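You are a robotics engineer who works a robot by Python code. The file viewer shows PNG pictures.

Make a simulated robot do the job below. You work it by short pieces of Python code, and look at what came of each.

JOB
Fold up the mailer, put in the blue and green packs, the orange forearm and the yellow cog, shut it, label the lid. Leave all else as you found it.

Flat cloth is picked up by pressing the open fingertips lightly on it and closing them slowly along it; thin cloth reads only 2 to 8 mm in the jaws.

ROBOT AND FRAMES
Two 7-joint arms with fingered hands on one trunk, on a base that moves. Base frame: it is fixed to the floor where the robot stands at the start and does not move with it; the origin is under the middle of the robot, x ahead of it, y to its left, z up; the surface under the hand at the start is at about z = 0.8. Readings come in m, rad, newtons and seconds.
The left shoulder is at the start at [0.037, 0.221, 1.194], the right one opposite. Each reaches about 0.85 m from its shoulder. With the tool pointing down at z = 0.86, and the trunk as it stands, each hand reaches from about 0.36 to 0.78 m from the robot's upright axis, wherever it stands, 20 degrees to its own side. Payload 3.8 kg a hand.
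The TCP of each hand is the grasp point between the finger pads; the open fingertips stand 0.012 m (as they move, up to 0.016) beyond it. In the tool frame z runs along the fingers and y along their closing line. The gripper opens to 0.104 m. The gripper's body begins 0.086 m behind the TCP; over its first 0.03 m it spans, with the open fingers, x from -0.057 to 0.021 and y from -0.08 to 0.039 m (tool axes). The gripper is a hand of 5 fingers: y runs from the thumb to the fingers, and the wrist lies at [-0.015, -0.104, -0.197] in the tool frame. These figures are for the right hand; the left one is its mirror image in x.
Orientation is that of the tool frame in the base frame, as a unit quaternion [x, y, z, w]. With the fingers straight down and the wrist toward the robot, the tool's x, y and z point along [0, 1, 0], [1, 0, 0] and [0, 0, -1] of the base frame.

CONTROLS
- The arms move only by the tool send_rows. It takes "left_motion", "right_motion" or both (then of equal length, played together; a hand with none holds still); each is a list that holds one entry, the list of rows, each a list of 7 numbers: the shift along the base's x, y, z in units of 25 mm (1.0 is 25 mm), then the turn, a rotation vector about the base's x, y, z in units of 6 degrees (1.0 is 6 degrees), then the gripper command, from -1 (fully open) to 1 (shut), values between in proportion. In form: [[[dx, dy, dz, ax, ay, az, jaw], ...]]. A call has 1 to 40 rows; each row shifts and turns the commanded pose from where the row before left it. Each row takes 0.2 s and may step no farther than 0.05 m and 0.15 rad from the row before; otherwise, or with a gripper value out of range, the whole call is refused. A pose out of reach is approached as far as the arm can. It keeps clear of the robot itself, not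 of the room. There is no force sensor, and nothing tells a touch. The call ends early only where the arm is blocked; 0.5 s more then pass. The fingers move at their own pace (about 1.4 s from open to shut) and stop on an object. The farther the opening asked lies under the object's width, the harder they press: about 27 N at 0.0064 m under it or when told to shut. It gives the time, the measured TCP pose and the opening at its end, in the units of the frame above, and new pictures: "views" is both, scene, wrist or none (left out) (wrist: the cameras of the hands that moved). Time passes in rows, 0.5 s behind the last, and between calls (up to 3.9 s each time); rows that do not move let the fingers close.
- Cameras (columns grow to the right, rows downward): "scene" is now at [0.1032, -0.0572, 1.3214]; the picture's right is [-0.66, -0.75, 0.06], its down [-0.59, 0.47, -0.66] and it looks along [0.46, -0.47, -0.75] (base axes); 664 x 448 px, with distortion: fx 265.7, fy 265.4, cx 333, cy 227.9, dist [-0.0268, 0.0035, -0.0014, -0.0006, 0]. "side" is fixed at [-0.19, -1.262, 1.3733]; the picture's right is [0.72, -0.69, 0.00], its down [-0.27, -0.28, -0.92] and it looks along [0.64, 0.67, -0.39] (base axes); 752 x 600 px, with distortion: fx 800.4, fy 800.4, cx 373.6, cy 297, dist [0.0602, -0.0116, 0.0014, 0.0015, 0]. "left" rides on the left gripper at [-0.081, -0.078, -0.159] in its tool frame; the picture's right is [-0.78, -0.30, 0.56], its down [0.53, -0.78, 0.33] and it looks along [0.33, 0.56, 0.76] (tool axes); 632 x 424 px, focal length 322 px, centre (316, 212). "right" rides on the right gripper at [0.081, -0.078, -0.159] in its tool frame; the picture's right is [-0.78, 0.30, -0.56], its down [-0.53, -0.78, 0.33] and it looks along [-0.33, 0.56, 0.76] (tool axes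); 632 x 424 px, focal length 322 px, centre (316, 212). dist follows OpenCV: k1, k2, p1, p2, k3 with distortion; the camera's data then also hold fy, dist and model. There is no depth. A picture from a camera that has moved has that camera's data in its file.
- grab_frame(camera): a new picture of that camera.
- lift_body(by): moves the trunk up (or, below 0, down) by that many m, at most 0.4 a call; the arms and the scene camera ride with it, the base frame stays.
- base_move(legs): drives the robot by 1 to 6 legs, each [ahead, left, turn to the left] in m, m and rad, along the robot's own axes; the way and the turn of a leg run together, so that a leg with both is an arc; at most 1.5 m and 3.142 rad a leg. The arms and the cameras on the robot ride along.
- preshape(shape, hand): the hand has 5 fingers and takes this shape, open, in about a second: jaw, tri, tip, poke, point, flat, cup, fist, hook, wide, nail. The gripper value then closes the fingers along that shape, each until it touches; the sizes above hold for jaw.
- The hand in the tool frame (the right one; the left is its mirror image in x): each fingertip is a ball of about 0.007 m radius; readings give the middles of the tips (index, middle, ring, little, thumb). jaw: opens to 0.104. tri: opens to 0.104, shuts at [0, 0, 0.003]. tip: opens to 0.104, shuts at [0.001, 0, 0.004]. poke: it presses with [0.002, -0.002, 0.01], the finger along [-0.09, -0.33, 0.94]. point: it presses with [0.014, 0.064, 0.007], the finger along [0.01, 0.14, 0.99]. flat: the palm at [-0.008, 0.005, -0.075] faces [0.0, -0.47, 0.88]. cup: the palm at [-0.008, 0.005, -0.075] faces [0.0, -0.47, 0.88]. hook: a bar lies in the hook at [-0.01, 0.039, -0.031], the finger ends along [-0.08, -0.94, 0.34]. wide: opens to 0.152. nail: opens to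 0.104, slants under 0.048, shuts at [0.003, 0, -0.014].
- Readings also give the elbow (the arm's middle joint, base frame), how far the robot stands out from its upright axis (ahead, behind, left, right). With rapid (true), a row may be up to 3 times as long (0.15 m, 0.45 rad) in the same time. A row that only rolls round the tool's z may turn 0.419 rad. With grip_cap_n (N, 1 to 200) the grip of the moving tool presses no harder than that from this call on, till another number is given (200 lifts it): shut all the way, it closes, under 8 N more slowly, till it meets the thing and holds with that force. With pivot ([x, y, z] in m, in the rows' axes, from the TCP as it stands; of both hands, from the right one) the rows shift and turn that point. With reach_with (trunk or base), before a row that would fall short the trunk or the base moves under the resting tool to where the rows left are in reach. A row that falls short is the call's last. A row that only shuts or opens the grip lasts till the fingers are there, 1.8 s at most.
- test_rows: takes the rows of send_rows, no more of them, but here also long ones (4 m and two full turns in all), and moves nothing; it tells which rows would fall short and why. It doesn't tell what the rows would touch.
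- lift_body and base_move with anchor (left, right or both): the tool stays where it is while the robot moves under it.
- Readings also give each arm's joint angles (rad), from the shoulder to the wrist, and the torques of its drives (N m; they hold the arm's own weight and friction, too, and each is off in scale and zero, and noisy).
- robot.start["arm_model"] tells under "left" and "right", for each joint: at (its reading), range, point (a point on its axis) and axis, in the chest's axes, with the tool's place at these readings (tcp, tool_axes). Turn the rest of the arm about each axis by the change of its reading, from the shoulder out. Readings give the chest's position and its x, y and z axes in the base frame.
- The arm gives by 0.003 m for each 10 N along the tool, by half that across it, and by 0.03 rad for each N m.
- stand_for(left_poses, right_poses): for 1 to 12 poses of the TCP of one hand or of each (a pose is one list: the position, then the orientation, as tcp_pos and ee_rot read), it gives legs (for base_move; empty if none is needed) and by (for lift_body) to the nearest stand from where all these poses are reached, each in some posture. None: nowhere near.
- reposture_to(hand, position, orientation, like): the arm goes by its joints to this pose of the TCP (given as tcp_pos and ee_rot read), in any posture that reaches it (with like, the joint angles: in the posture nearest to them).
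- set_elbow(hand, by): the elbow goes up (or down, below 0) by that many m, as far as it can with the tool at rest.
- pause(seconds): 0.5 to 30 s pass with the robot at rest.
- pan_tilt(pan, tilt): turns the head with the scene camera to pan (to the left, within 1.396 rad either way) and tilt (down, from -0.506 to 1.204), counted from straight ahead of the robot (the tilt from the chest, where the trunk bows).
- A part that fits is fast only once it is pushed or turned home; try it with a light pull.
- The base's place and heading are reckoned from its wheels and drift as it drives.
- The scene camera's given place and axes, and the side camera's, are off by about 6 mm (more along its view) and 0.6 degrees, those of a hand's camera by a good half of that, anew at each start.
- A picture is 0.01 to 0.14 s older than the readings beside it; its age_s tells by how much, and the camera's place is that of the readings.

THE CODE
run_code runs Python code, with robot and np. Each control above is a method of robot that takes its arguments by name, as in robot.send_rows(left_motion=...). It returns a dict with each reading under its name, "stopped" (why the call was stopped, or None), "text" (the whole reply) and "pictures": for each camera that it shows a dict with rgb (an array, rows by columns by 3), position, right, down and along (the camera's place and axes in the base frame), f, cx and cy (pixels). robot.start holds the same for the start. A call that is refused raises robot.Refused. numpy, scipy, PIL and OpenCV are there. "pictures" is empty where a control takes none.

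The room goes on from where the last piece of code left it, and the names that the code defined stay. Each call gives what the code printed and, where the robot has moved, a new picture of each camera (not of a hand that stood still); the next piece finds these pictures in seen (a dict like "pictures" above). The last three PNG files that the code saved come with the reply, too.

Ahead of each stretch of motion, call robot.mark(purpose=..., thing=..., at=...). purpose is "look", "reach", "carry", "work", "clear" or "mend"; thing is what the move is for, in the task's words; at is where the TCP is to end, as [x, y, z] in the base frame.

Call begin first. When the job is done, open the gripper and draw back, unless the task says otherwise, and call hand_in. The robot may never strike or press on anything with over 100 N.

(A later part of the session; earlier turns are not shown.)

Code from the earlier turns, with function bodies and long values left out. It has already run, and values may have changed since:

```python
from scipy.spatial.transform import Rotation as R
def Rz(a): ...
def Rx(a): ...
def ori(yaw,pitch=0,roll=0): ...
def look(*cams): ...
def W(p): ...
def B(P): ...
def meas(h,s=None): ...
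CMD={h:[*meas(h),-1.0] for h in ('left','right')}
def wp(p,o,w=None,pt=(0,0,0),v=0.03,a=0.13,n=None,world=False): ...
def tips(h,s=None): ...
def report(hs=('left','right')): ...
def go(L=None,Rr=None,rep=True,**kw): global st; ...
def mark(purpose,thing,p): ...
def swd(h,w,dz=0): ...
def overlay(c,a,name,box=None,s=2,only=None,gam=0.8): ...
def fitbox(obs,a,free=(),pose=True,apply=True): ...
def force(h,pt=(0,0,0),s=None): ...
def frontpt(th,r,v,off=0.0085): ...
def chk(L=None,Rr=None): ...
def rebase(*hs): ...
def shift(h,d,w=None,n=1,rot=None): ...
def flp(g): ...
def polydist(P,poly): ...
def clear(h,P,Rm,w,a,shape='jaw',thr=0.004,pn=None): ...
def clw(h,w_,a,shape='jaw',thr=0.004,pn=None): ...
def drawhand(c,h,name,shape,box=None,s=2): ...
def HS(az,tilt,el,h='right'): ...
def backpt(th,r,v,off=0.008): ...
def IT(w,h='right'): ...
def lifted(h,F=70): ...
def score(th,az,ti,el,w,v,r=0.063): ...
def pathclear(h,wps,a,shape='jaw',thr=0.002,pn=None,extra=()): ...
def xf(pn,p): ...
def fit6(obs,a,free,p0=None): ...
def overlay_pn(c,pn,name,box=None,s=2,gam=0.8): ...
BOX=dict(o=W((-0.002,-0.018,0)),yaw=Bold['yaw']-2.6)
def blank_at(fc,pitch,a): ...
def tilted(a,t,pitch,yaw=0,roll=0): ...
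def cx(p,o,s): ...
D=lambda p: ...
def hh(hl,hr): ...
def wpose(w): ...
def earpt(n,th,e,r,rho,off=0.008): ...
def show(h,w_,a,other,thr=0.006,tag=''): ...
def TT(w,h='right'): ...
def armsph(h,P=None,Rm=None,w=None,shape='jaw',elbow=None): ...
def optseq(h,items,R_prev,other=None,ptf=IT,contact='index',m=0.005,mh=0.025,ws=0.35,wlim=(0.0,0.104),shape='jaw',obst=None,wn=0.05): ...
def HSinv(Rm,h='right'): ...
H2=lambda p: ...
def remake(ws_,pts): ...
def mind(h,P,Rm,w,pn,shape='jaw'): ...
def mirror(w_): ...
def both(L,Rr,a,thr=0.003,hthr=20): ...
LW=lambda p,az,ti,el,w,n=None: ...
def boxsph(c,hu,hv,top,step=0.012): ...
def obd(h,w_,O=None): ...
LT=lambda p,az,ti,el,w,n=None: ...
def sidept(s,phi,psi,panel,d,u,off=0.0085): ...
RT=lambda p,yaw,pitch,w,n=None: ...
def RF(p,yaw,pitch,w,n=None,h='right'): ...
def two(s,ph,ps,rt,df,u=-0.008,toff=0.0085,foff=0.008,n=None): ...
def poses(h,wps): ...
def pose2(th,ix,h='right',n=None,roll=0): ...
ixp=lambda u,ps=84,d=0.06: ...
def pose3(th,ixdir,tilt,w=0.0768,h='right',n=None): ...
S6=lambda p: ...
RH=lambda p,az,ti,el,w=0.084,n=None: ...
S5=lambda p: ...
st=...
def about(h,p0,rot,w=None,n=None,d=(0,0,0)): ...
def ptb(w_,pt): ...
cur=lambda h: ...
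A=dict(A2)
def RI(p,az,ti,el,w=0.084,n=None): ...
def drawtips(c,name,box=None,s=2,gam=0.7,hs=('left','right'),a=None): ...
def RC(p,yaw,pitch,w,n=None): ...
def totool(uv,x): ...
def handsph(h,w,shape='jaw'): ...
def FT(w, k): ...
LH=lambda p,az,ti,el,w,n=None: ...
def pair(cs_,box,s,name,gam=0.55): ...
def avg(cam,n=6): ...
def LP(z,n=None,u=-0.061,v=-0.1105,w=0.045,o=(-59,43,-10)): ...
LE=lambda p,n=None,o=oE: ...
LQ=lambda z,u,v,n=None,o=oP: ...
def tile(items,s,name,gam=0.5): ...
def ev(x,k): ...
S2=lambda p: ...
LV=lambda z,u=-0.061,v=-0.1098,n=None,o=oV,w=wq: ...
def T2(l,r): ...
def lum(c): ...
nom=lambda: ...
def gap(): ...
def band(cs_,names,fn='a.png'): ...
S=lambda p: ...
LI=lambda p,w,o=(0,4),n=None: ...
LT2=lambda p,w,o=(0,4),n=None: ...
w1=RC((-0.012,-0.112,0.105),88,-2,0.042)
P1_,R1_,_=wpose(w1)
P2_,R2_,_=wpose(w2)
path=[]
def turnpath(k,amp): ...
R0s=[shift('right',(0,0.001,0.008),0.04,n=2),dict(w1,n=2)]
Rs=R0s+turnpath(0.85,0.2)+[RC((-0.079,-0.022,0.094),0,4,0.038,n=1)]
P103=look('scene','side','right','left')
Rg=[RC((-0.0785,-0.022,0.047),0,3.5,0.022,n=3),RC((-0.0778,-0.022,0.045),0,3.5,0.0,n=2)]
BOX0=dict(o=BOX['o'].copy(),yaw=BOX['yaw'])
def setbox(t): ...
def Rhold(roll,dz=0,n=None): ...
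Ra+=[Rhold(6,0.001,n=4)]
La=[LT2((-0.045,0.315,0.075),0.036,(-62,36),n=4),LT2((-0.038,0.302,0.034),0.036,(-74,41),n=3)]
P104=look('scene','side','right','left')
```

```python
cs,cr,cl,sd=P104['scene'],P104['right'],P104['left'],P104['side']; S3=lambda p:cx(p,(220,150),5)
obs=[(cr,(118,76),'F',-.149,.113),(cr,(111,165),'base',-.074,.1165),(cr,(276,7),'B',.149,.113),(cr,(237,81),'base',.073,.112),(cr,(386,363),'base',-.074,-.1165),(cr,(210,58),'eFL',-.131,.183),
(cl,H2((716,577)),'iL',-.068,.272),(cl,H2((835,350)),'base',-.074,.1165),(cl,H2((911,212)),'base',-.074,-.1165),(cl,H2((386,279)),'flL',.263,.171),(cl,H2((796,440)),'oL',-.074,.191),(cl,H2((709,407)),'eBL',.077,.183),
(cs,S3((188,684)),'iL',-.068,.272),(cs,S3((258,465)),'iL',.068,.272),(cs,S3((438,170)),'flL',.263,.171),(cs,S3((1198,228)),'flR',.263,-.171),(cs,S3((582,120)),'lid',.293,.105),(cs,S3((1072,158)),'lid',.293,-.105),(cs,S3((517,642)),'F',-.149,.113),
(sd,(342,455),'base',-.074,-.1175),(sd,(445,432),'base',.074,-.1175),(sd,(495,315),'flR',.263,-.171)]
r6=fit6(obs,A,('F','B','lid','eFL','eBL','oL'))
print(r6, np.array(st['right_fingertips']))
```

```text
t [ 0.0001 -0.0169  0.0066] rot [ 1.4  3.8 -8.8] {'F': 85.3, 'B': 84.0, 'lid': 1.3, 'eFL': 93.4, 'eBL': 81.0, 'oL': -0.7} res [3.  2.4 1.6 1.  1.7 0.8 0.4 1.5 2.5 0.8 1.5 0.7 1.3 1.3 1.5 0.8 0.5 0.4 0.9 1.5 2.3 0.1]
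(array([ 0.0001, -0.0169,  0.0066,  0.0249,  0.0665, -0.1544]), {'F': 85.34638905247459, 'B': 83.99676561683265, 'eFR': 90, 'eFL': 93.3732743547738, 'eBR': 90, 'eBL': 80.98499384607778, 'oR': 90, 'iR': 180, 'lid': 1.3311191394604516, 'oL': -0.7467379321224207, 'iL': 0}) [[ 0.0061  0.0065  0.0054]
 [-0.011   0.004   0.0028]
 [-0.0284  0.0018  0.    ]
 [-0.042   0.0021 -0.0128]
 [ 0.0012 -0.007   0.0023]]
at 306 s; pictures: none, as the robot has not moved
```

```python
Rup=wp(CMD['right'][0]+[0,0,0.009],CMD['right'][1],0.0,world=True,n=2); Rdn=Rhold(0.5,0.0,n=3)
BOX['o']=W((0.0,-0.0169,0)); BOX['o'][2]=0.8014; BOX['yaw']=-16.8
A.update(F=85.3,B=84.5,lid=0,eFL=93,eBL=82)
print(ptb(dict(P=CMD['left'][0],R=CMD['left'][1],pt=np.zeros(3),j=CMD['left'][2]),TT(0.036)))
La=[LT2((-0.044,0.292,0.0125),0.036,(-70,41),n=3),LT2((-0.04,0.264,0.0115),0.036,(-72,41),n=2),LT2(sidept(1,10,1,'i',0.061,-0.038),0.036,(-74,41),n=3)]
for w_ in La: print(B(w_['P']),swd('left',w_),wpose(w_)[0].round(3),(wpose(w_)[0]+w_['R']@[0.015,-0.104,-0.197]).round(3),(wpose(w_)[0]+w_['R']@[-0.081,-0.078,-0.159]).round(3),clw('left',w_,dict(A,oL=10),thr=0.005))
if chk(La,[Rup,3,Rdn]):
    mark('reach','mailer: left side wall',La[-1]); go(La,[Rup,3,Rdn]); print(force('left')[0],force('right')[0])
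P105=look('scene','side','right','left')
overlay(P105['left'],dict(A,oL=10),'a.png',None,2,gam=0.55)
overlay(avg('scene',4),dict(A,oL=10),'b.png',(220,150,460,350),5,gam=0.7)
```

```text
[-0.0863  0.3093  0.034 ]
[-0.044   0.292   0.0125] 0.536 [ 0.509 -0.27   0.833] [ 0.512 -0.062  0.913] [ 0.419 -0.112  0.902] {}
[-0.04    0.264   0.0115] 0.535 [ 0.504 -0.298  0.832] [ 0.515 -0.09   0.912] [ 0.42  -0.137  0.901] {('table', 'thumb_tip'): 4, ('iL', 'thumb'): 3, ('iL', 'thumb_tip'): 4}
[-0.038   0.2583  0.0185] 0.535 [ 0.504 -0.304  0.839] [ 0.522 -0.097  0.919] [ 0.425 -0.14   0.908] {('iL', 'thumb'): -6, ('iL', 'thumb_tip'): -3}
8 rows: ok
left tcp [-0.0333  0.2423  0.0365] err mm [-0.2  1.3 -1.1] deg 0.5 w 0.0383 
   index [-0.0335  0.2194  0.0495] thumb [-0.0382  0.261   0.0178] elbow [-0.31  0.51  0.35] 
   q [1.094, 0.899, -1.857, 1.26, 0.169, 0.948, 0.784] tau [11.98, 2.39, 6.13, 1.39, 0.82, 1.06, 0.24]
right tcp [-0.0757 -0.0161  0.0451] err mm [ 0.3  1.2 -0.7] deg 0.3 w 0.0 
   index [-0.0699 -0.009   0.0402] thumb [-0.0827 -0.016   0.0424] elbow [-0.39 -0.31  0.21] 
   q [0.037, 0.621, -0.679, 2.187, -0.037, -1.239, 0.85] tau [7.03, 1.34, 2.26, 3.88, -0.49, 0.91, 0.08]
[0.1 0.7 0.4] [-2.4 -2.2  3. ]
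at 308 s; pictures: scene, right, left, side, a.png, b.png
```

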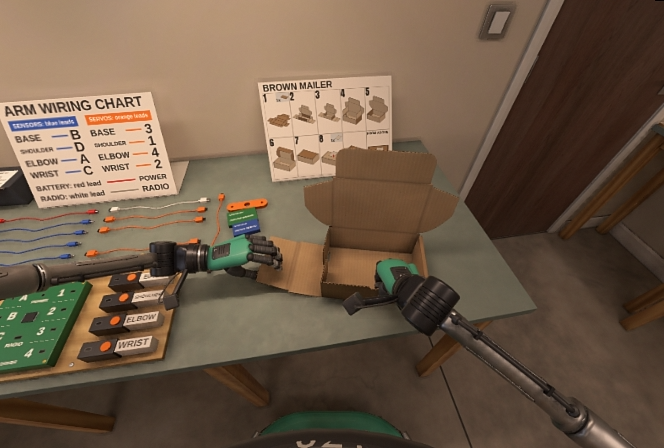

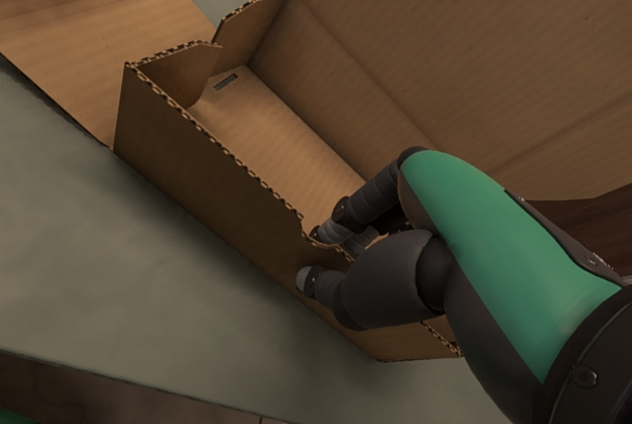

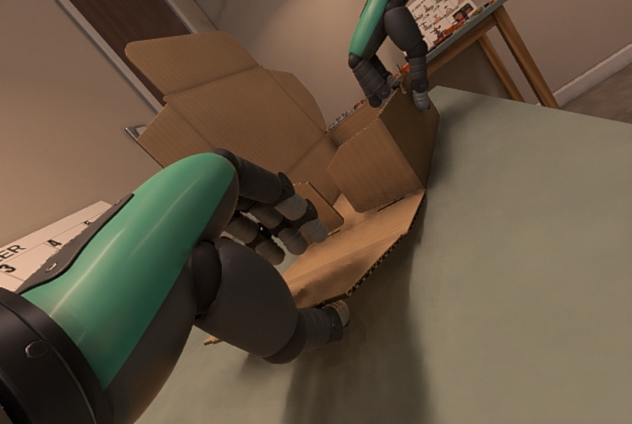

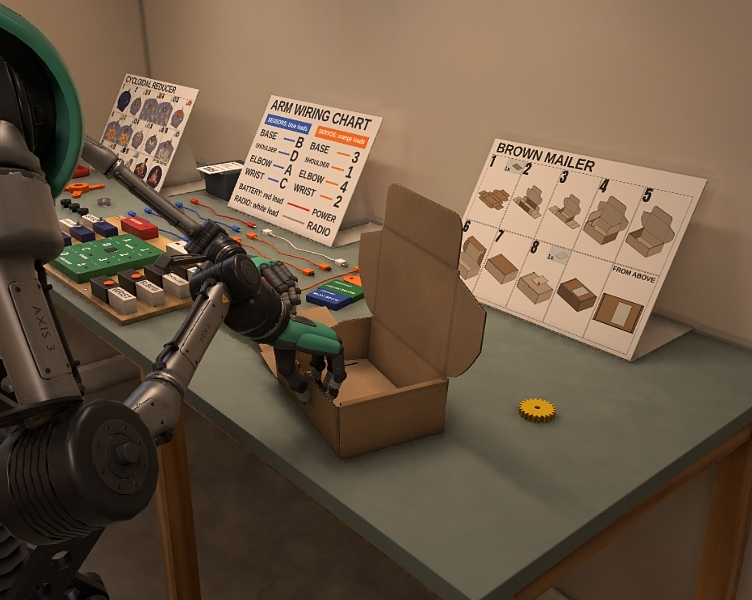

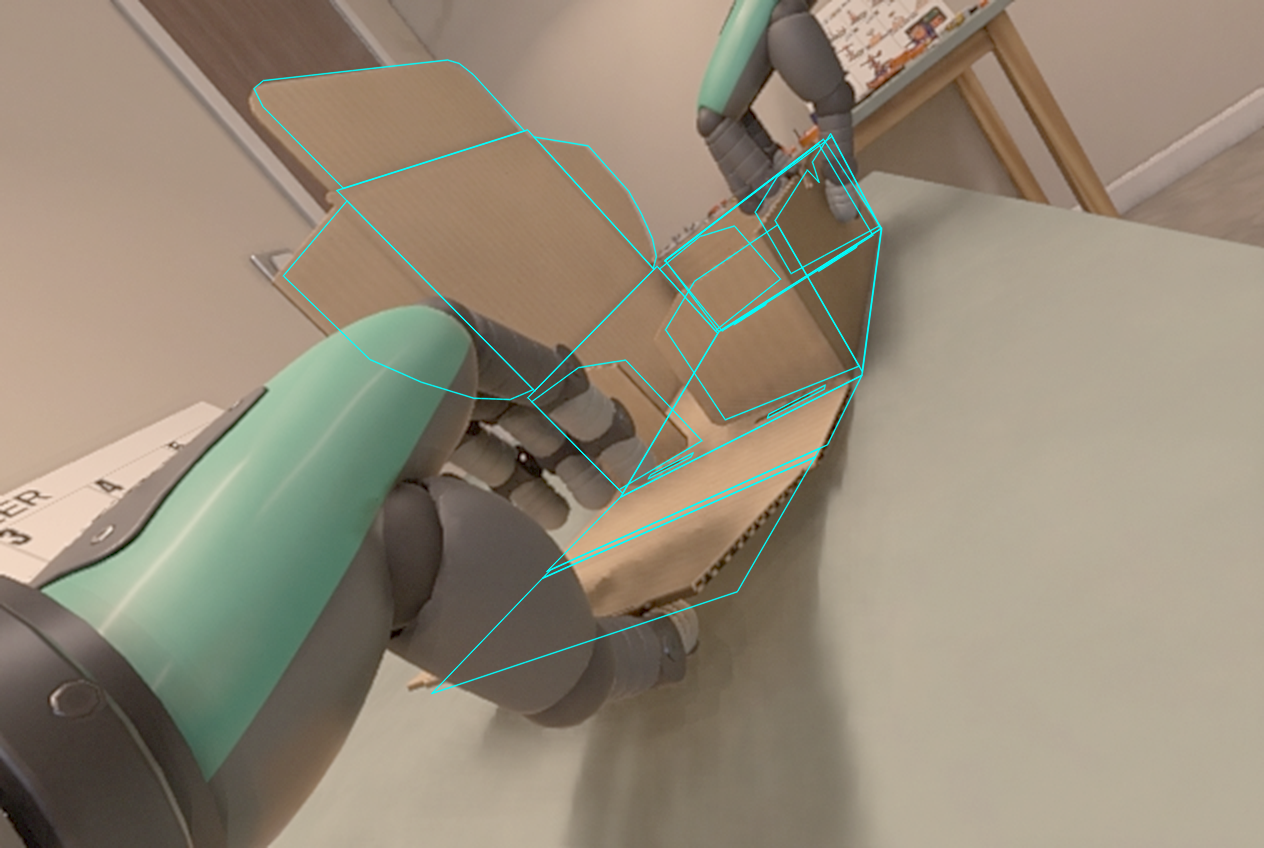

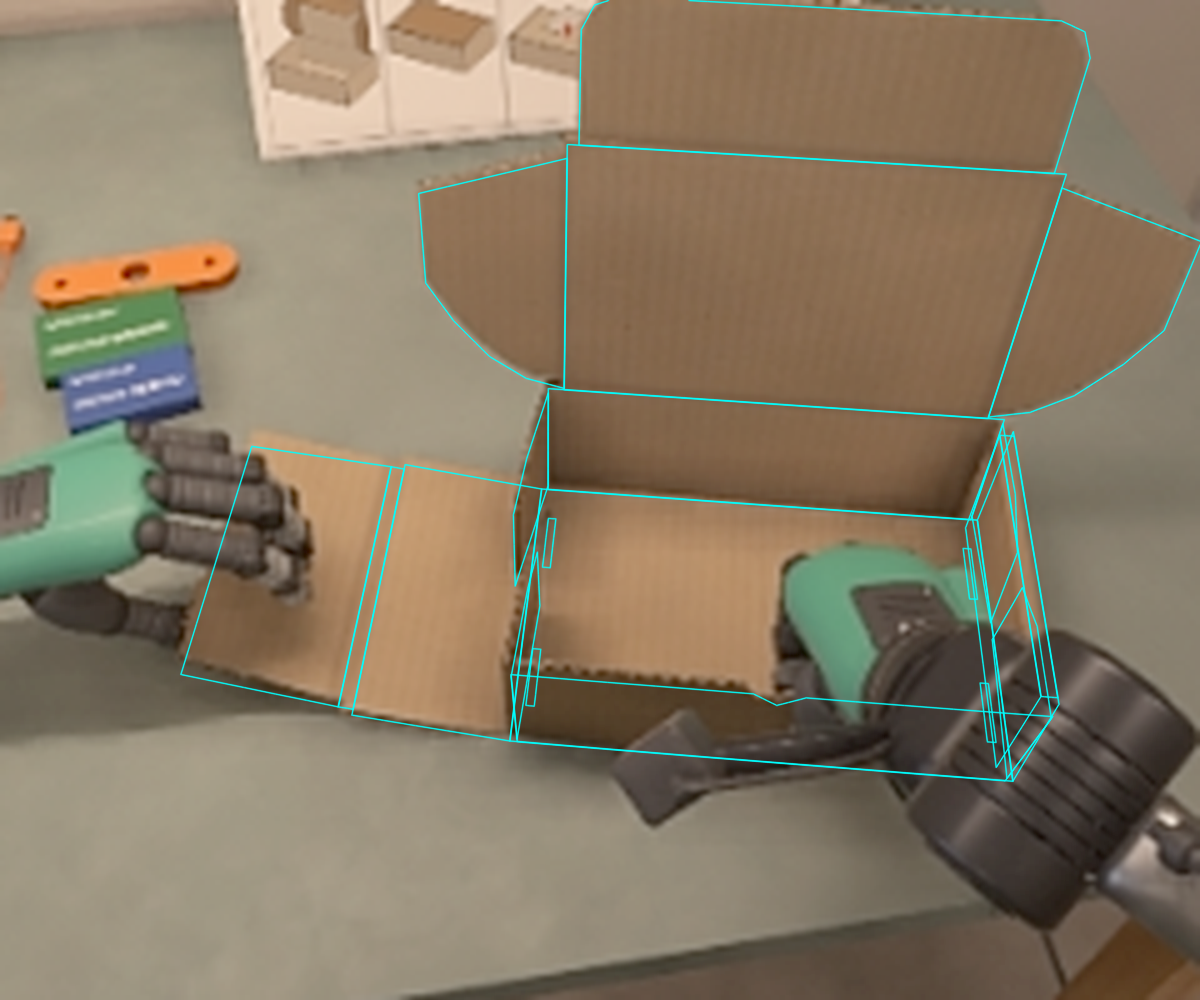

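```python
BOX['o']=W((0.002,0.002,0)); BOX['o'][2]=0.8014
Rh=lambda z,n=None,u=-0.006,v=-0.040,yaw=35,w=0.018: RC((u,v,z),yaw,0,w,n=n)
for u,v,yaw in [(-0.006,-0.040,35),(0,-0.04,35),(-0.006,-0.045,45),(0,-0.035,25),(-0.005,-0.05,45)]:
    show('right',Rh(0.014,u=u,v=v,yaw=yaw),dict(A,oL=10),wpose(La[-1]),thr=0.016,tag=str((u,v,yaw)))
Rw=wpose(Rh(0.014))
arc=[(22,3,0.058,-0.034,-78,45,0.036),(36,5,0.054,-0.03,-82,50,0.038),(50,7,0.051,-0.026,-86,54,0.04),(64,9,0.048,-0.022,-90,57,0.04),(78,11,0.046,-0.018,-90,59,0.04),(87,15,0.046,-0.014,-90,59,0.04)]
LA=[LT2(sidept(1,ph,ps,'i',d,u),w,(y,p)) for ph,ps,d,u,y,p,w in arc]
for w_,a_ in zip(LA,arc): show('left',w_,dict(A,oL=a_[0],iL=a_[1],eBL=88),Rw,thr=0.006,tag=str((wpose(w_)[0]+w_['R']@[0.015,-0.104,-0.197]).round(3)))
fold=[(88,26,0.048,-0.012,-90,58,0.038),(88,40,0.052,-0.01,-90,56,0.036),(88,56,0.052,-0.008,-90,51,0.032),(88,78,0.044,-0.008,-90,27.5,0.032)]
LB=[LT2(sidept(1,ph,ps,'i',d,u),w,(y,p)) for ph,ps,d,u,y,p,w in fold]
for w_,a_ in zip(LB,fold): show('left',w_,dict(A,oL=a_[0],iL=a_[1],eBL=90,eFL=90),Rw,thr=0.006); print('   right vs panels',clear('right',*Rw,dict(A,oL=a_[0],iL=a_[1]),thr=0.02))
Rs=[shift('right',(0,0,0.004),0.022,n=2),RC((-0.072,-0.024,0.097),10,2,0.024,n=2),RC((-0.012,-0.038,0.097),26,0,0.018,n=2),Rh(0.03,n=2),Rh(0.007,n=3)]
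both(None,Rs,dict(A,oL=10),thr=0.004)
chk([12]+LA+LB,Rs)
```

```text
(-0.006, -0.04, 35) [-0.006 -0.04   0.014] 0.422 (216, 'index', 'index') {'table:index': 10, 'table:index_tip': 3, 'table:ring_tip': 6, 'table:middle_tip': 2, 'table:ring': 13, 'table:middle': 9, 'table:thumb': 13, 'table:thumb_tip': 4}
(0, -0.04, 35) [-0.    -0.04   0.014] 0.426 (218, 'index', 'index') {'table:index': 10, 'table:index_tip': 3, 'table:ring_tip': 6, 'table:middle_tip': 2, 'table:ring': 13, 'table:middle': 9, 'table:thumb': 13, 'table:thumb_tip': 4, 'B:little': 11, 'lid:little': 15}
(-0.006, -0.045, 45) [-0.006 -0.045  0.014] 0.431 (216, 'index', 'index') {'table:index': 10, 'table:index_tip': 3, 'table:ring_tip': 6, 'table:middle_tip': 2, 'table:ring': 13, 'table:middle': 9, 'table:thumb': 13, 'table:thumb_tip': 4, 'B:little': 16}
(0, -0.035, 25) [-0.    -0.035  0.014] 0.42 (211, 'index', 'cam') {'table:index': 10, 'table:index_tip': 3, 'table:ring_tip': 6, 'table:middle_tip': 2, 'table:ring': 13, 'table:middle': 9, 'table:thumb': 13, 'table:thumb_tip': 4, 'B:little': 14}
(-0.005, -0.05, 45) [-0.005 -0.05   0.014] 0.432 (221, 'index', 'index') {'table:index': 10, 'table:index_tip': 3, 'table:ring_tip': 6, 'table:middle_tip': 2, 'table:ring': 13, 'table:middle': 9, 'table:thumb': 13, 'table:thumb_tip': 4, 'B:little': 15}
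[ 0.539 -0.102  0.936] [-0.034  0.248  0.049] 0.538 (211, 'index', 'index') {'iL:thumb': -1, 'iL:thumb_tip': 0}
[ 0.551 -0.118  0.949] [-0.03   0.229  0.078] 0.54 (194, 'middle_tip', 'index') {'iL:thumb': 3, 'iL:thumb_tip': 0}
[ 0.562 -0.143  0.959] [-0.026  0.203  0.102] 0.543 (176, 'middle_tip', 'index') {'iL:thumb_tip': 0}
[ 0.572 -0.175  0.964] [-0.022  0.174  0.118] 0.55 (155, 'middle_tip', 'palm0') {'iL:thumb_tip': 0}
[ 0.567 -0.205  0.966] [-0.018  0.142  0.127] 0.547 (132, 'index_tip', 'cam') {'iL:thumb_tip': 0}
[ 0.564 -0.229  0.968] [-0.014  0.119  0.129] 0.547 (112, 'middle_tip', 'palm0') {'iL:thumb_tip': 0}
 [-0.012  0.106  0.13 ] 0.546 (101, 'middle_tip', 'palm0') {'iL:thumb_tip': 0}
   right vs panels {('table', 'index'): 10, ('table', 'index_tip'): 3, ('table', 'ring_tip'): 6, ('table', 'middle_tip'): 2, ('table', 'ring'): 13, ('table', 'middle'): 9, ('table', 'thumb'): 13, ('table', 'thumb_tip'): 4, ('B', 'little'): 17}
 [-0.01   0.092  0.128] 0.544 (87, 'middle_tip', 'palm0') {'iL:thumb_tip': 0}
   right vs panels {('table', 'index'): 10, ('table', 'index_tip'): 3, ('table', 'ring_tip'): 6, ('table', 'middle_tip'): 2, ('table', 'ring'): 13, ('table', 'middle'): 9, ('table', 'thumb'): 13, ('table', 'thumb_tip'): 4, ('B', 'little'): 17}
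 [-0.008  0.079  0.119] 0.542 (67, 'middle_tip', 'palm0') {'iL:thumb_tip': 0}
   right vs panels {('table', 'index'): 10, ('table', 'index_tip'): 3, ('table', 'ring_tip'): 6, ('table', 'middle_tip'): 2, ('table', 'ring'): 13, ('table', 'middle'): 9, ('table', 'thumb'): 13, ('table', 'thumb_tip'): 4, ('B', 'little'): 17}
 [-0.008  0.074  0.1  ] 0.517 (36, 'middle_tip', 'palm0') {'iL:thumb_tip': 0}
   right vs panels {('table', 'index'): 10, ('table', 'index_tip'): 3, ('table', 'ring_tip'): 6, ('table', 'middle_tip'): 2, ('table', 'ring'): 13, ('table', 'middle'): 9, ('table', 'thumb'): 13, ('table', 'thumb_tip'): 4, ('B', 'little'): 17}
0  L {} R {'F:index_tip': 3}
9  L {} R {'table:middle_tip': 3, 'table:index_tip': 4}
10  L {} R {'table:index': 3, 'table:index_tip': -4, 'table:ring_tip': -1, 'table:middle_tip': -5, 'table:middle': 2, 'table:thumb_tip': -3}
30 rows: ok
at 308 s; pictures: scene, side
```

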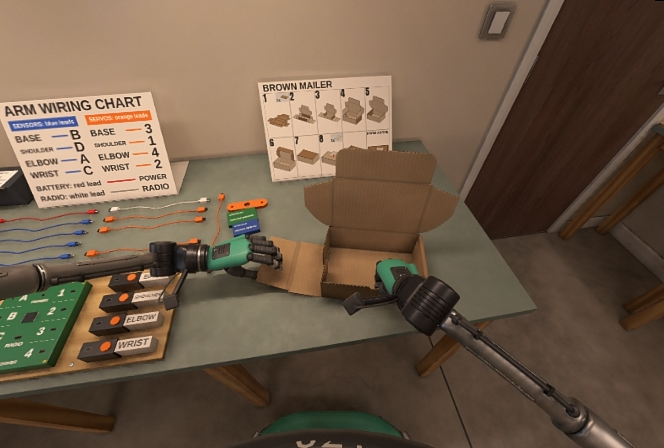

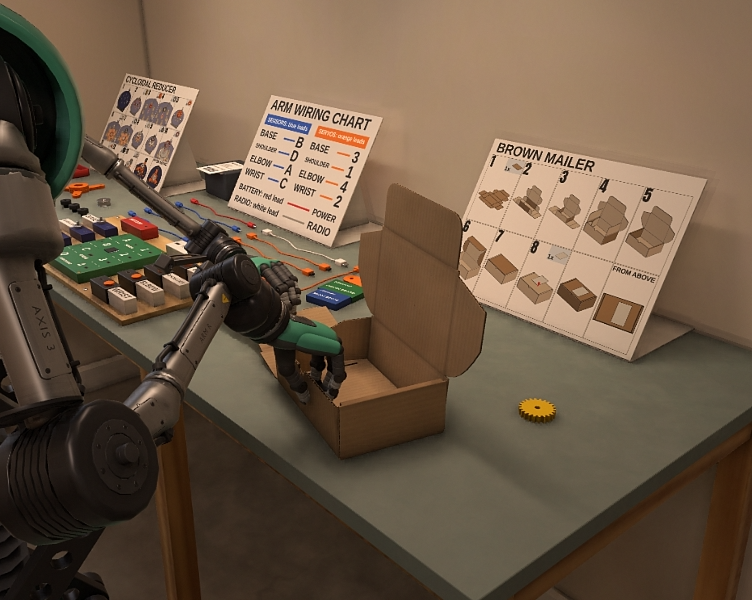

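```python
mark('reach','mailer: hold the base down',Rs[-1])
go(None,Rs); print(force('right')[0],tips('right')[:,2])
if 6<force('right')[0][2]<35:
    mark('work','mailer: raise the left side wall',LA[-1]); go(LA,None); print(force('left',TT(0.04))[0],force('right')[0])
P106=look('scene','side','right','left')
a=dict(A,oL=87,iL=15,eFL=92,eBL=90)
overlay(P106['left'],a,'a.png',None,2,gam=0.55)
overlay(avg('scene',4),a,'b.png',(220,150,460,350),5,gam=0.7)
overlay(P106['right'],a,'c.png',None,2,gam=0.55)
```

```text
right tcp [-0.0024 -0.0373  0.0124] err mm [3.6 2.7 5.4] deg 0.8 w 0.0197 
   index [ 0.0055 -0.0248  0.0092] thumb [-0.0173 -0.047   0.0085] elbow [-0.33 -0.33  0.23] 
   q [0.272, 0.688, -0.66, 1.836, 0.565, -0.923, 0.187] tau [3.0, 5.3, 1.0, 0.65, 0.14, -0.95, -0.07]
[3.7 1.7 9.7] [0.0092 0.0102 0.0125 0.0244 0.0085]
left tcp [-0.0152  0.1077  0.1514] err mm [-1.2  1.2 -3.1] deg 0.5 w 0.0403 
   index [-0.0209  0.0904  0.1722] thumb [-0.0158  0.1192  0.1261] elbow [-0.25  0.44  0.35] 
   q [1.192, 0.632, -1.799, 1.18, 0.237, 1.176, 0.89] tau [14.44, 1.22, 6.65, 1.66, 0.85, 0.66, 0.14]
[-0.5  0.   1.1] [ 1.4  1.  10.9]
at 315 s; pictures: scene, right, left, side, a.png, b.png, c.png
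```

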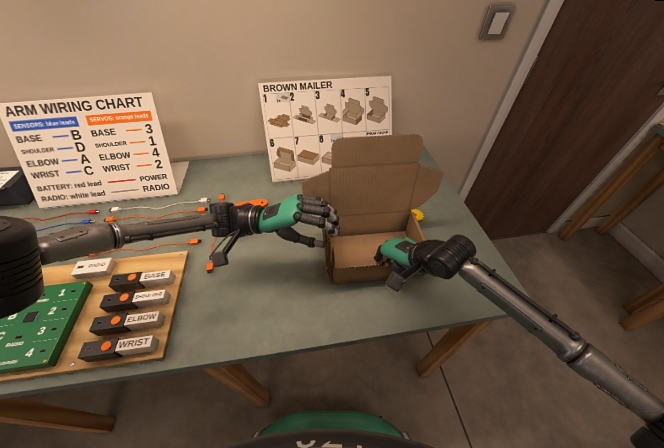

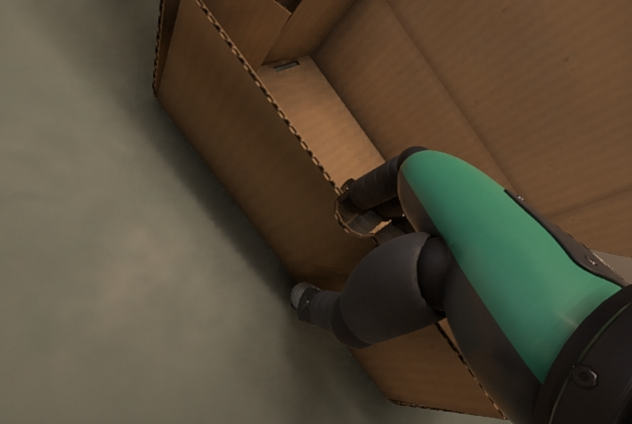

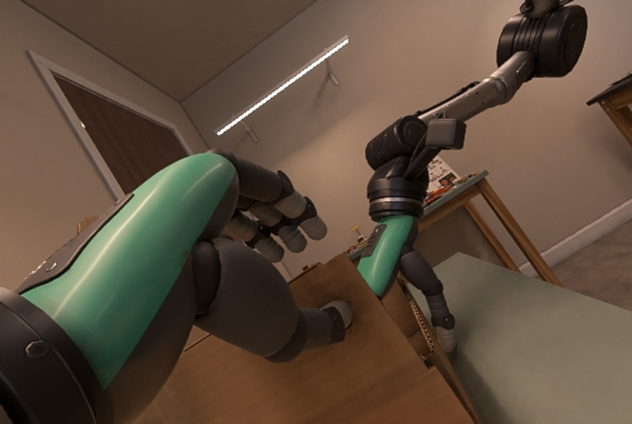

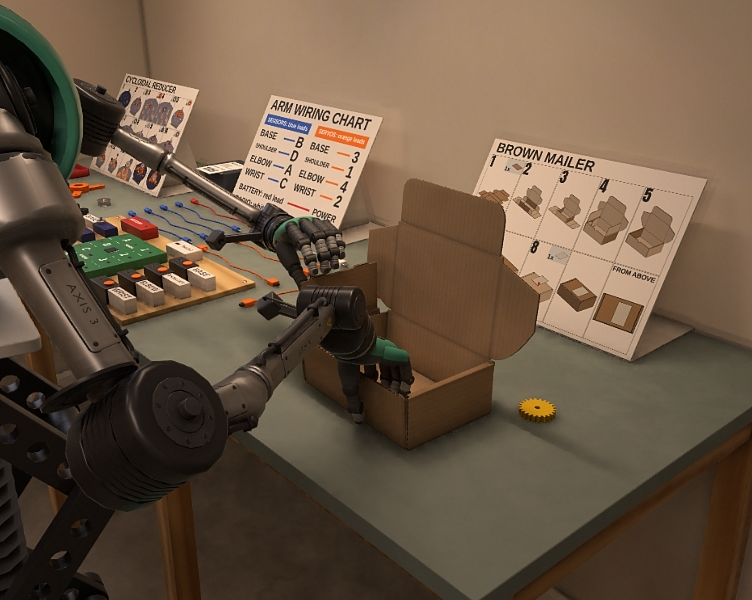

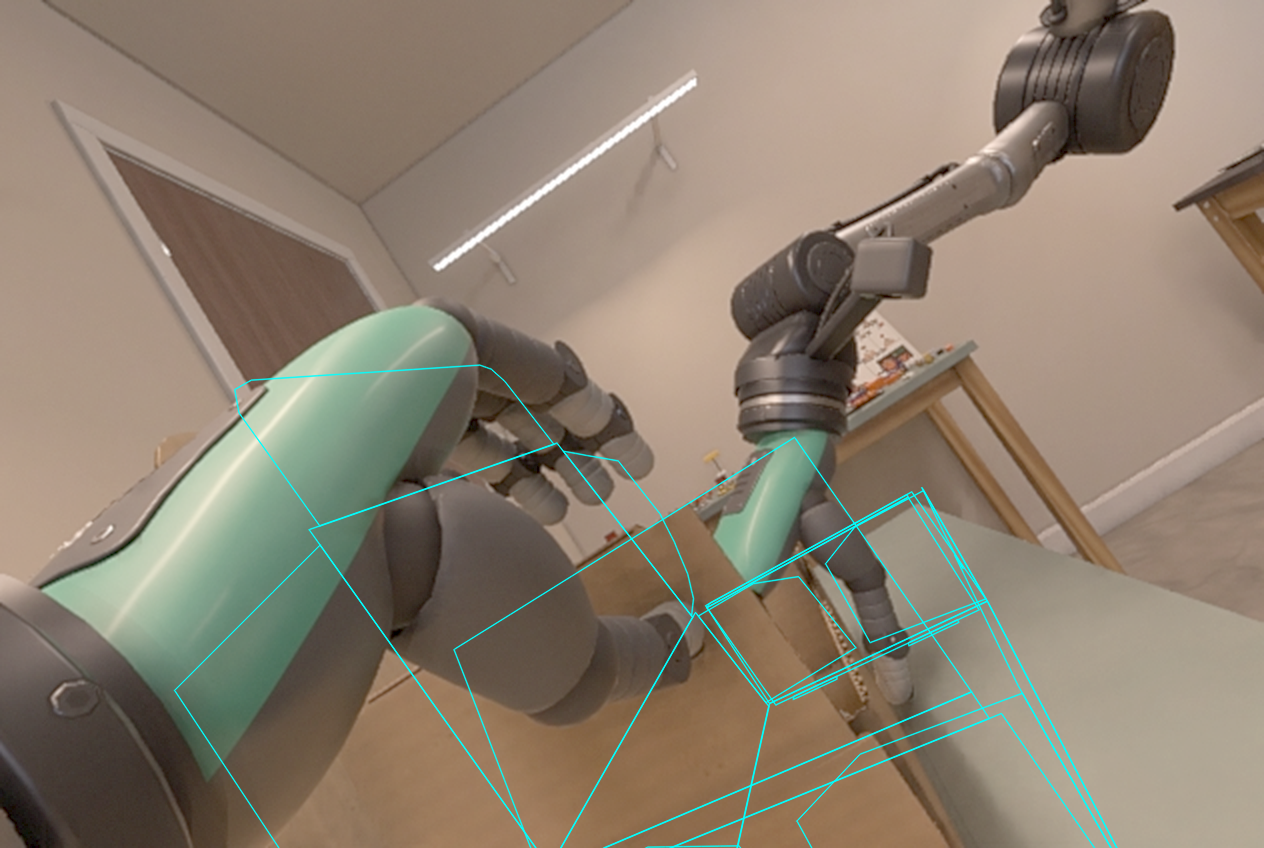

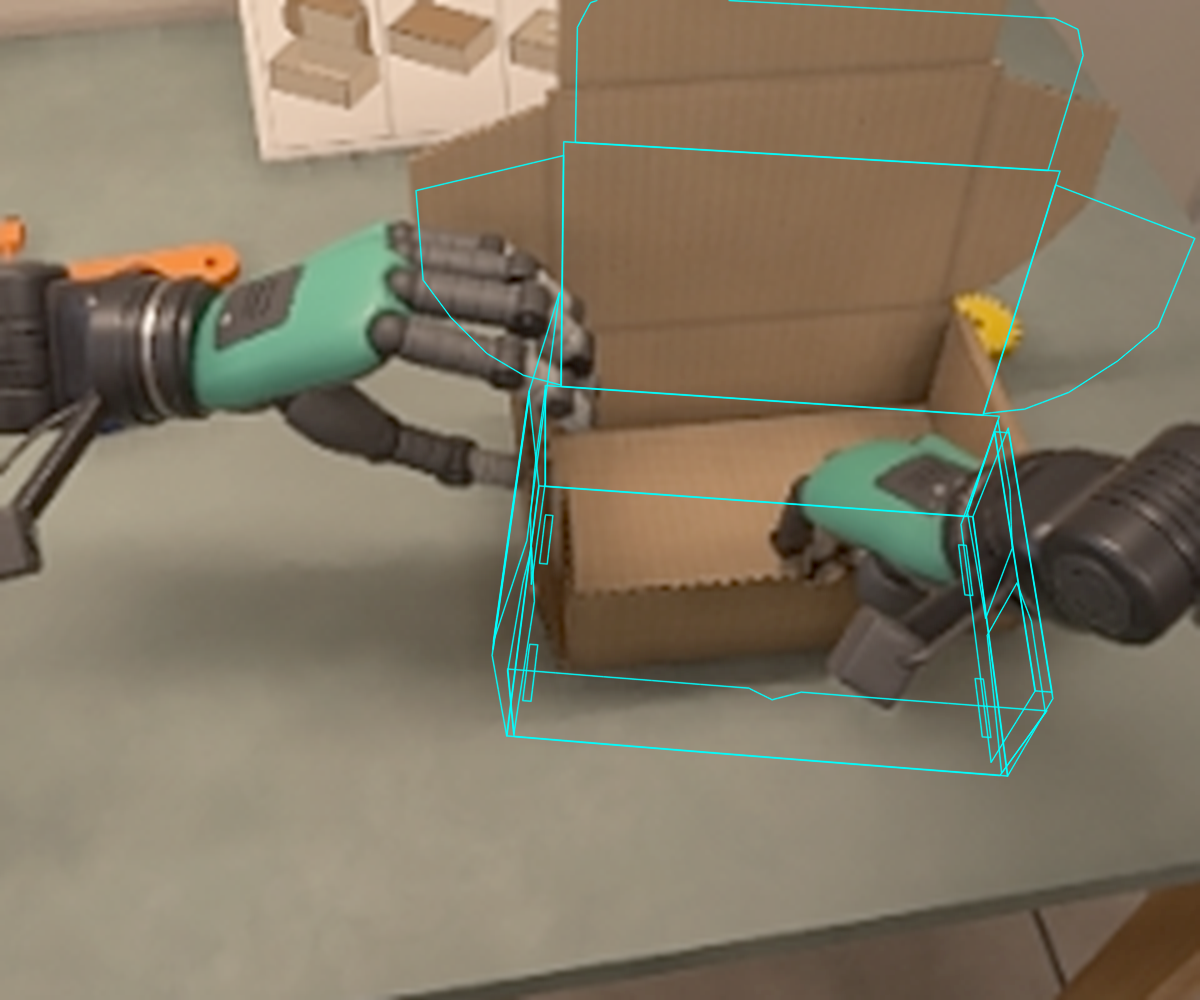

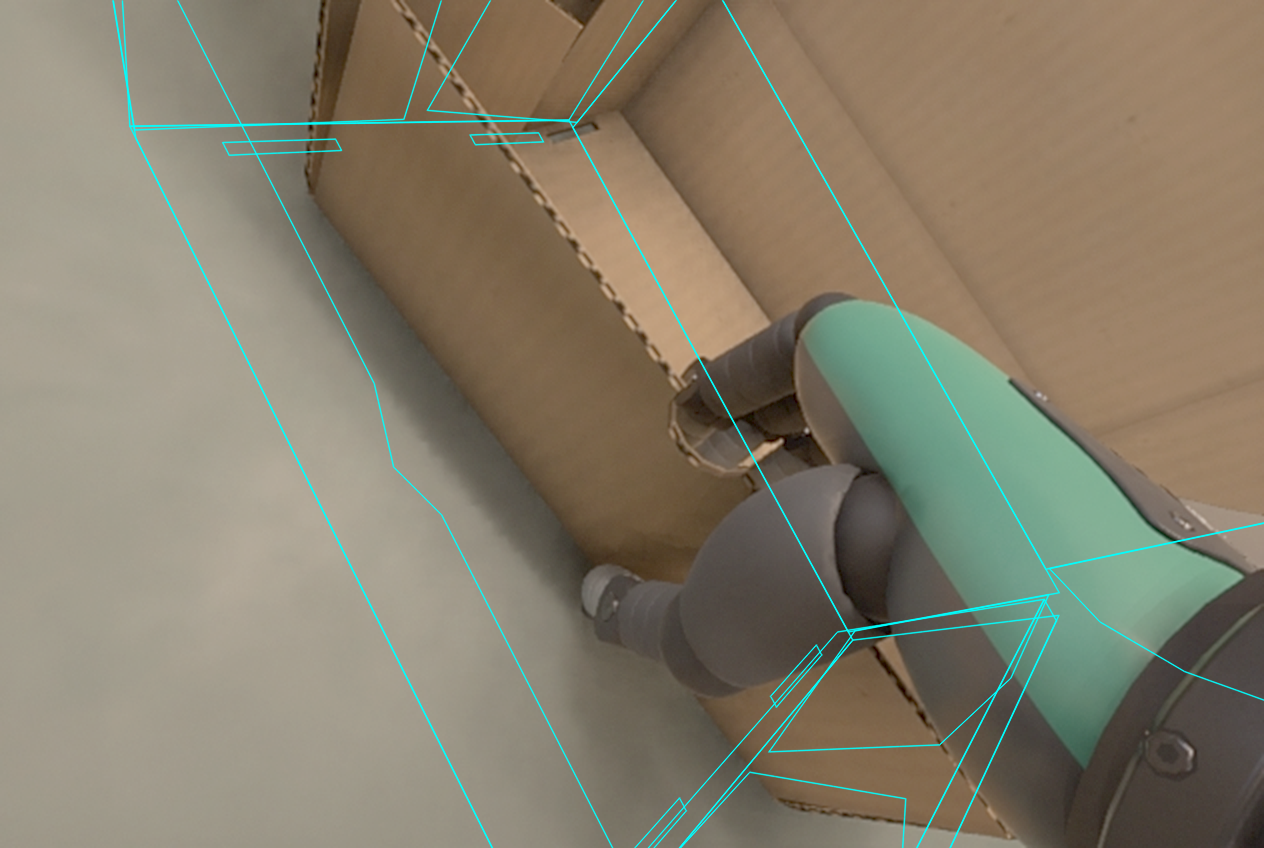

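```python
cs,cr,cl,sd=P106['scene'],P106['right'],P106['left'],P106['side']
obs=[(cr,H2((312,194)),'base',-.074,.1165),(cr,H2((620,111)),'base',.073,.112),(cr,H2((783,803)),'base',-.074,-.1165),(cr,H2((1011,836)),'F',-.149,-.113),(cr,H2((551,139)),'base',.024,.109),(cr,H2((597,124)),'base',.055,.109),(cr,H2((680,385)),'F',-.149,.011),
(cl,H2((688,508)),'iL',-.068,.272),(cl,H2((868,731)),'oL',-.074,.191),(cl,H2((848,717)),'F',-.149,.113),
(cs,S3((410,160)),'flL',.263,.171),(cs,S3((1118,108)),'flR',.263,-.171),(cs,S3((547,91)),'lid',.293,.105),(cs,S3((1003,62)),'lid',.293,-.105),(cs,S3((572,593)),'F',-.149,.113),(cs,S3((565,670)),'base',-.074,.1165),(cs,S3((953,305)),'B',.149,-.113),
(sd,(408,450),'base',-.074,-.1175),(sd,(490,414),'base',.074,-.1175),(sd,(539,303),'flR',.263,-.171),(sd,(376,262),'iL',.068,.272)]
A.update(oL=85,iL=10,eFL=92,eBL=88)
r6=fit6(obs,A,('F','B','lid','oL','iL'),p0=[0.06,0,0,0,0,0.15])
report(); print(tips('right'),tips('left'))
overlay(avg('side',4),None,'a.png',(260,160,580,480),3.5,gam=0.65)
```

```text
t [ 0.0578 -0.0049 -0.002 ] rot [ 0.2  0.2 10.9] {'F': 88.8, 'B': 80.5, 'lid': 6.4, 'oL': 84.9, 'iL': 2.0} res [2.8 3.3 3.2 4.3 3.  3.8 4.4 1.7 1.2 7.9 1.1 1.5 0.4 1.3 1.4 1.4 0.9 3.3 2.  5.8 1.6]
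left tcp [-0.0152  0.1077  0.1514] err mm [-1.2  1.2 -3.1] deg 0.5 w 0.0403 
   index [-0.0209  0.0904  0.1722] thumb [-0.0158  0.1192  0.1261] elbow [-0.25  0.44  0.35] 
   q [1.192, 0.632, -1.799, 1.18, 0.237, 1.176, 0.89] tau [14.44, 1.22, 6.65, 1.66, 0.85, 0.66, 0.14]
right tcp [-0.0044 -0.0377  0.0116] err mm [1.6 2.3 4.6] deg 0.9 w 0.0197 
   index [ 0.0066 -0.0223  0.0072] thumb [-0.0184 -0.0475  0.0086] elbow [-0.33 -0.33  0.23] 
   q [0.271, 0.691, -0.658, 1.84, 0.567, -0.92, 0.187] tau [4.6, 4.35, 1.04, 0.19, -0.13, -0.84, -0.01]
[[ 0.0066 -0.0223  0.0072]
 [ 0.0164 -0.0369  0.0079]
 [ 0.0258 -0.0509  0.0117]
 [ 0.0345 -0.0624  0.0236]
 [-0.0184 -0.0475  0.0086]] [[-0.0209  0.0904  0.1722]
 [-0.0053  0.0897  0.1725]
 [ 0.0124  0.0927  0.1747]
 [ 0.0266  0.1028  0.1838]
 [-0.0158  0.1192  0.1261]]
at 315 s; pictures: a.png
```

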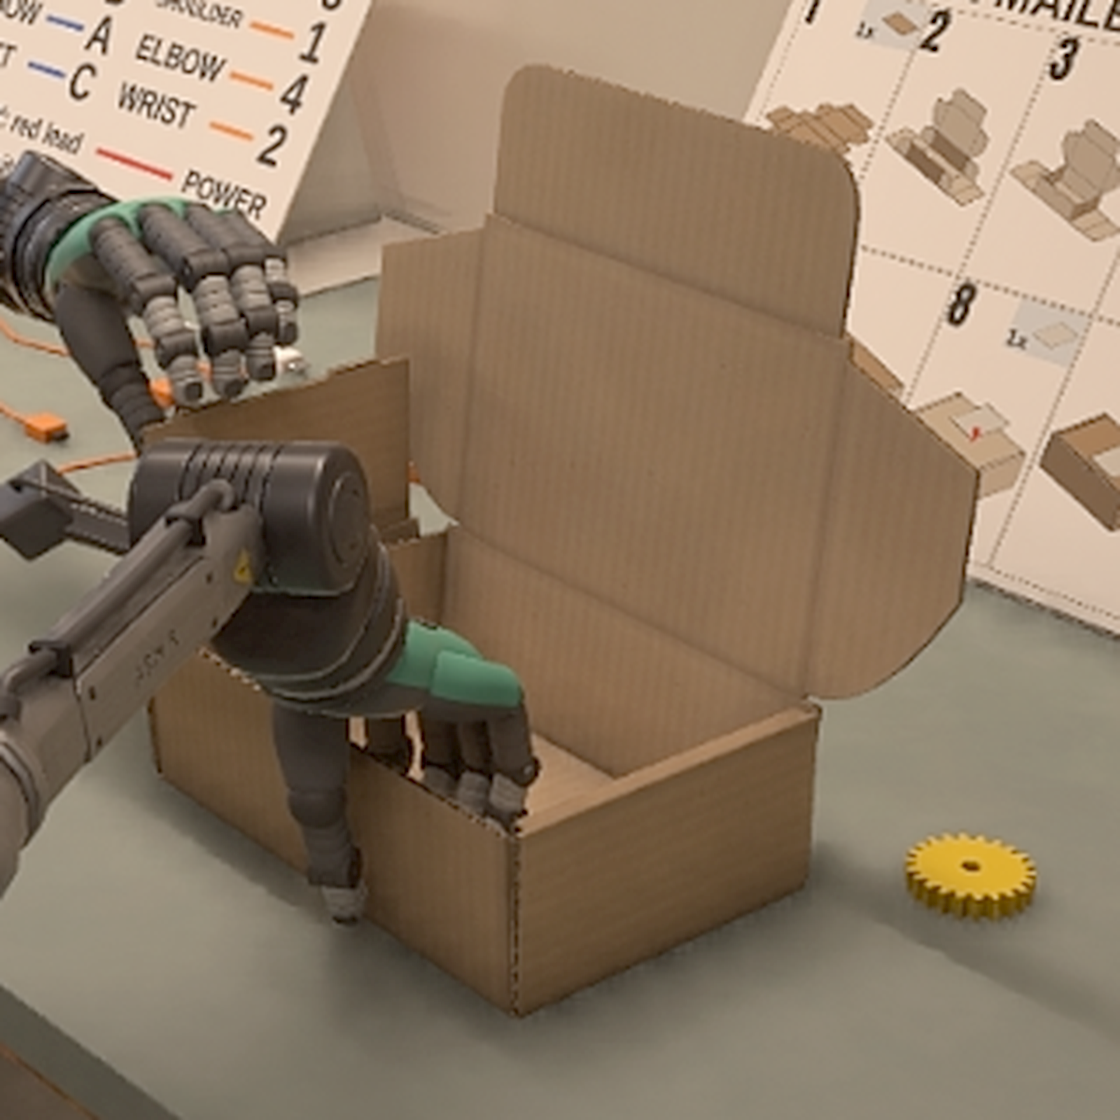

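```python
BOX['o']=W((0.0578,-0.0049,0)); BOX['o'][2]=0.8014; BOX['yaw']+=10.9
A.update(F=88.5,B=84.5,lid=0,oL=85,iL=3)
fitbox(obs,A,('F','oL','iL')); print(BOX)
Rw=(*meas('right'),0.02); print(B(Rw[0]),tips('left')[4])
LF=lambda p,w,o,n=None: wp(p,o,w,pt=IT(w,'left'),n=n)
def twoL(ph,ps,rt,df,u=-0.012,toff=0.0085,foff=0.008,n=None):
    t=sidept(1,ph,ps,'o',rt,u,toff); f=sidept(1,ph,ps,'i',df,u,foff); d=f-t; Ld=np.linalg.norm(d); w=Ld-0.015
    pitch=np.degrees(np.arctan2(d[2],-d[1])+np.arctan2(0.0013,Ld)); return LT2(t,max(w,0),(-90,pitch),n),round(pitch),round(w,3)
fold=[(88,24,0.048,-0.042,-96,58,0.038),(88,40,0.052,-0.034,-92,56,0.036),(88,56,0.052,-0.026,-90,51,0.032),(88,78,0.044,-0.016,-90,27.5,0.032),(88,82,0.02,-0.012,-90,16,0.032)]
LB=[LT2(sidept(1,ph,ps,'i',d,u),w,(y,p)) for ph,ps,d,u,y,p,w in fold]
LB+=[LF(sidept(1,87,85,'i',0.06,-0.018,0.008),0.038,(-90,7.8),n=1),LF(sidept(1,86,88,'i',0.058,-0.018,0.008),0.064,(-90,10),n=3),twoL(88,92,0.06,0.058,toff=0.0095,n=3)[0]]
angs=[(f[0],f[1]) for f in fold]+[(87,85),(86,88),(88,92)]
for w_,a_ in zip(LB,angs): 
    aa=dict(A,oL=a_[0],iL=a_[1],eBL=90,eFL=90); show('left',w_,aa,Rw,thr=0.004,tag=str(a_)); print('   R',{k:v for k,v in clear('right',*Rw,aa,thr=0.025).items() if k[0]=='iL'})
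roll=[(104,.057,.058),(118,.054,.056),(134,.049,.055),(150,.043,.054),(162,.036,.053)]
LR=[twoL(90,ps,rt,df,toff=0.008,n=2)[0] for ps,rt,df in roll]
for w_,r_ in zip(LR,roll):
    aa=dict(A,oL=90,iL=r_[0],eBL=90,eFL=90); show('left',w_,aa,Rw,thr=0.004,tag=str(r_[0])); print('   R',{k:v for k,v in clear('right',*Rw,aa,thr=0.025).items() if k[0]=='iL'})
chk(LB+LR,None)
```

```text
shift [-0.0006  0.0001] turn -0.25 {'F': np.float64(88.8), 'oL': np.float64(83.3), 'iL': np.float64(4.3)} res [4.6 2.8 2.3 2.8 2.2 3.6 5.5 3.7 1.  8.4 1.5 1.3 0.4 0.5 1.8 1.6 1.  3.7 2.2 8.  3.1]
{'o': array([ 0.5214, -0.5646,  0.8014]), 'yaw': np.float64(-6.149690171794918)}
[-0.0666 -0.0208  0.0116] [-0.0488  0.1355  0.1261]
(88, 24) [-0.042  0.108  0.13 ] 0.539 (92, 'middle_tip', 'palm0') {'iL:thumb_tip': 0}
   R {}
(88, 40) [-0.034  0.092  0.128] 0.533 (78, 'index_tip', 'palm0') {'iL:thumb_tip': 0}
   R {}
(88, 56) [-0.026  0.079  0.119] 0.532 (59, 'index_tip', 'palm0') {'iL:thumb_tip': 0}
   R {}
(88, 78) [-0.016  0.074  0.1  ] 0.525 (31, 'index_tip', 'palm0') {'iL:thumb_tip': 0}
   R {}
(88, 82) [-0.012  0.096  0.093] 0.522 (39, 'index', 'index') {'iL:middle_tip': 3, 'iL:thumb_tip': 0}
   R {}
(87, 85) [-0.018  0.058  0.097] 0.521 (39, 'index', 'index') {'sL:thumb_tip': 4, 'iL:ring_tip': 3, 'iL:middle_tip': -1, 'iL:index_tip': 0, 'iL:thumb_tip': 1}
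   R {}
(86, 88) [-0.018  0.06   0.095] 0.518 (44, 'index', 'index') {'iL:ring_tip': 4, 'iL:middle_tip': 0, 'iL:index_tip': 1}
   R {}
(88, 92) [-0.012  0.128  0.061] 0.53 (41, 'index', 'index') {'oL:thumb_tip': 1, 'iL:ring_tip': 3, 'iL:middle_tip': 0, 'iL:index_tip': 1}
   R {}
104 [-0.012  0.125  0.058] 0.53 (34, 'index', 'index') {'eFL:thumb_tip': 3, 'oL:thumb_tip': -1, 'iL:ring_tip': 3, 'iL:middle_tip': 0, 'iL:index_tip': 1}
   R {}
118 [-0.012  0.125  0.055] 0.533 (30, 'index', 'index') {'eFL:thumb_tip': 3, 'oL:thumb': 3, 'oL:thumb_tip': -1, 'iL:ring_tip': 3, 'iL:middle_tip': 0, 'iL:index_tip': 0}
   R {}
134 [-0.012  0.125  0.05 ] 0.538 (29, 'index', 'index') {'eFL:thumb_tip': 3, 'oL:thumb': 2, 'oL:thumb_tip': -1, 'sL:thumb': 3, 'iL:ring_tip': 3, 'iL:middle_tip': 0, 'iL:index_tip': 0}
   R {}
150 [-0.012  0.125  0.044] 0.545 (32, 'index', 'index') {'eFL:thumb_tip': 3, 'oL:thumb': 1, 'oL:thumb_tip': -1, 'sL:thumb': 2, 'iL:ring_tip': 2, 'iL:middle_tip': 0, 'iL:index_tip': 0}
   R {}
162 [-0.012  0.124  0.037] 0.546 (38, 'index', 'index') {'eFL:thumb_tip': 3, 'oL:thumb': 2, 'oL:thumb_tip': -1, 'sL:thumb': 3, 'iL:ring_tip': 2, 'iL:middle_tip': 0, 'iL:index_tip': 0}
   R {}
26 rows: ok
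at 315 s; pictures: scene, side
```

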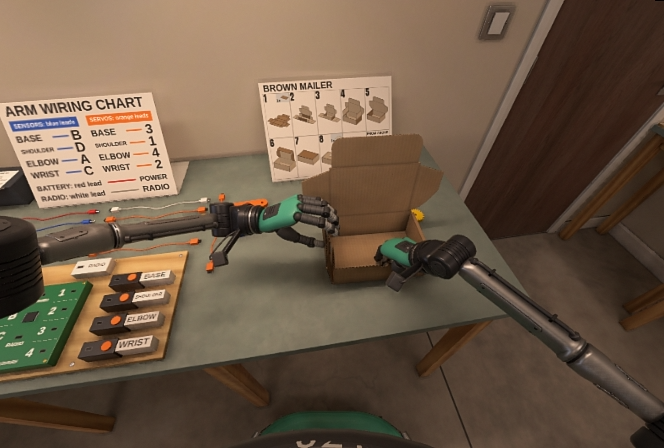

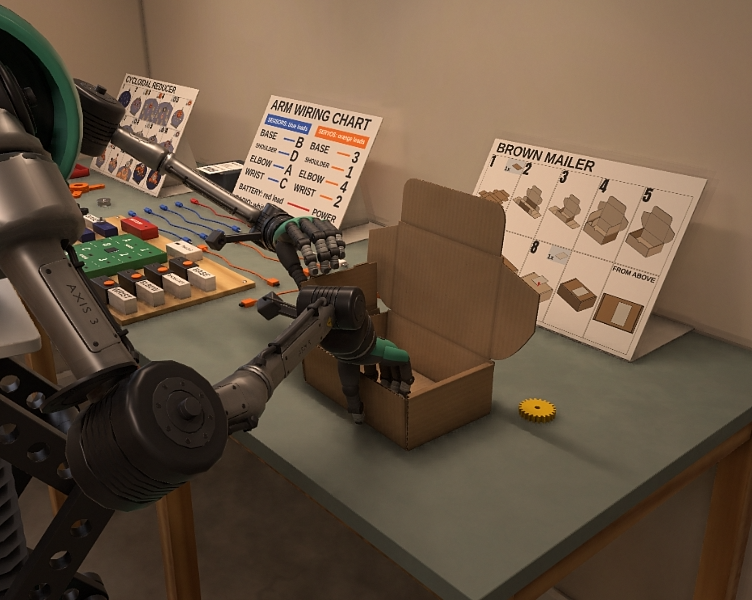

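```python
LB[0]['n']=2; LB[1]['n']=2; LB[2]['n']=2
mark('work','mailer: fold the left inner wall over',LB[2])
go(LB[:3],None); print(force('left',TT(0.03))[0],force('right')[0])
P107=look('scene','side','right','left')
a=dict(A,oL=88,iL=56,eFL=92,eBL=90)
overlay(P107['left'],a,'a.png',None,2,gam=0.55)
overlay(avg('scene',4),a,'b.png',(260,130,460,300),6,gam=0.7)
overlay(P107['right'],a,'c.png',None,2,gam=0.55)
```

```text
left tcp [-0.0254  0.0677  0.1389] err mm [ 0.6  1.7 -0.6] deg 0.4 w 0.0273 
   index [-0.031   0.0537  0.1512] thumb [-0.0262  0.0744  0.1298] elbow [-0.21  0.49  0.35] 
   q [1.208, 0.588, -1.78, 1.286, 0.262, 0.792, 0.881] tau [13.32, 0.78, 7.0, 1.59, 0.56, 0.5, 0.11]
[-0.8  0.5  2.4] [-2.8 -0.9 10.7]
at 317 s; pictures: scene, right, left, side, a.png, b.png, c.png
```

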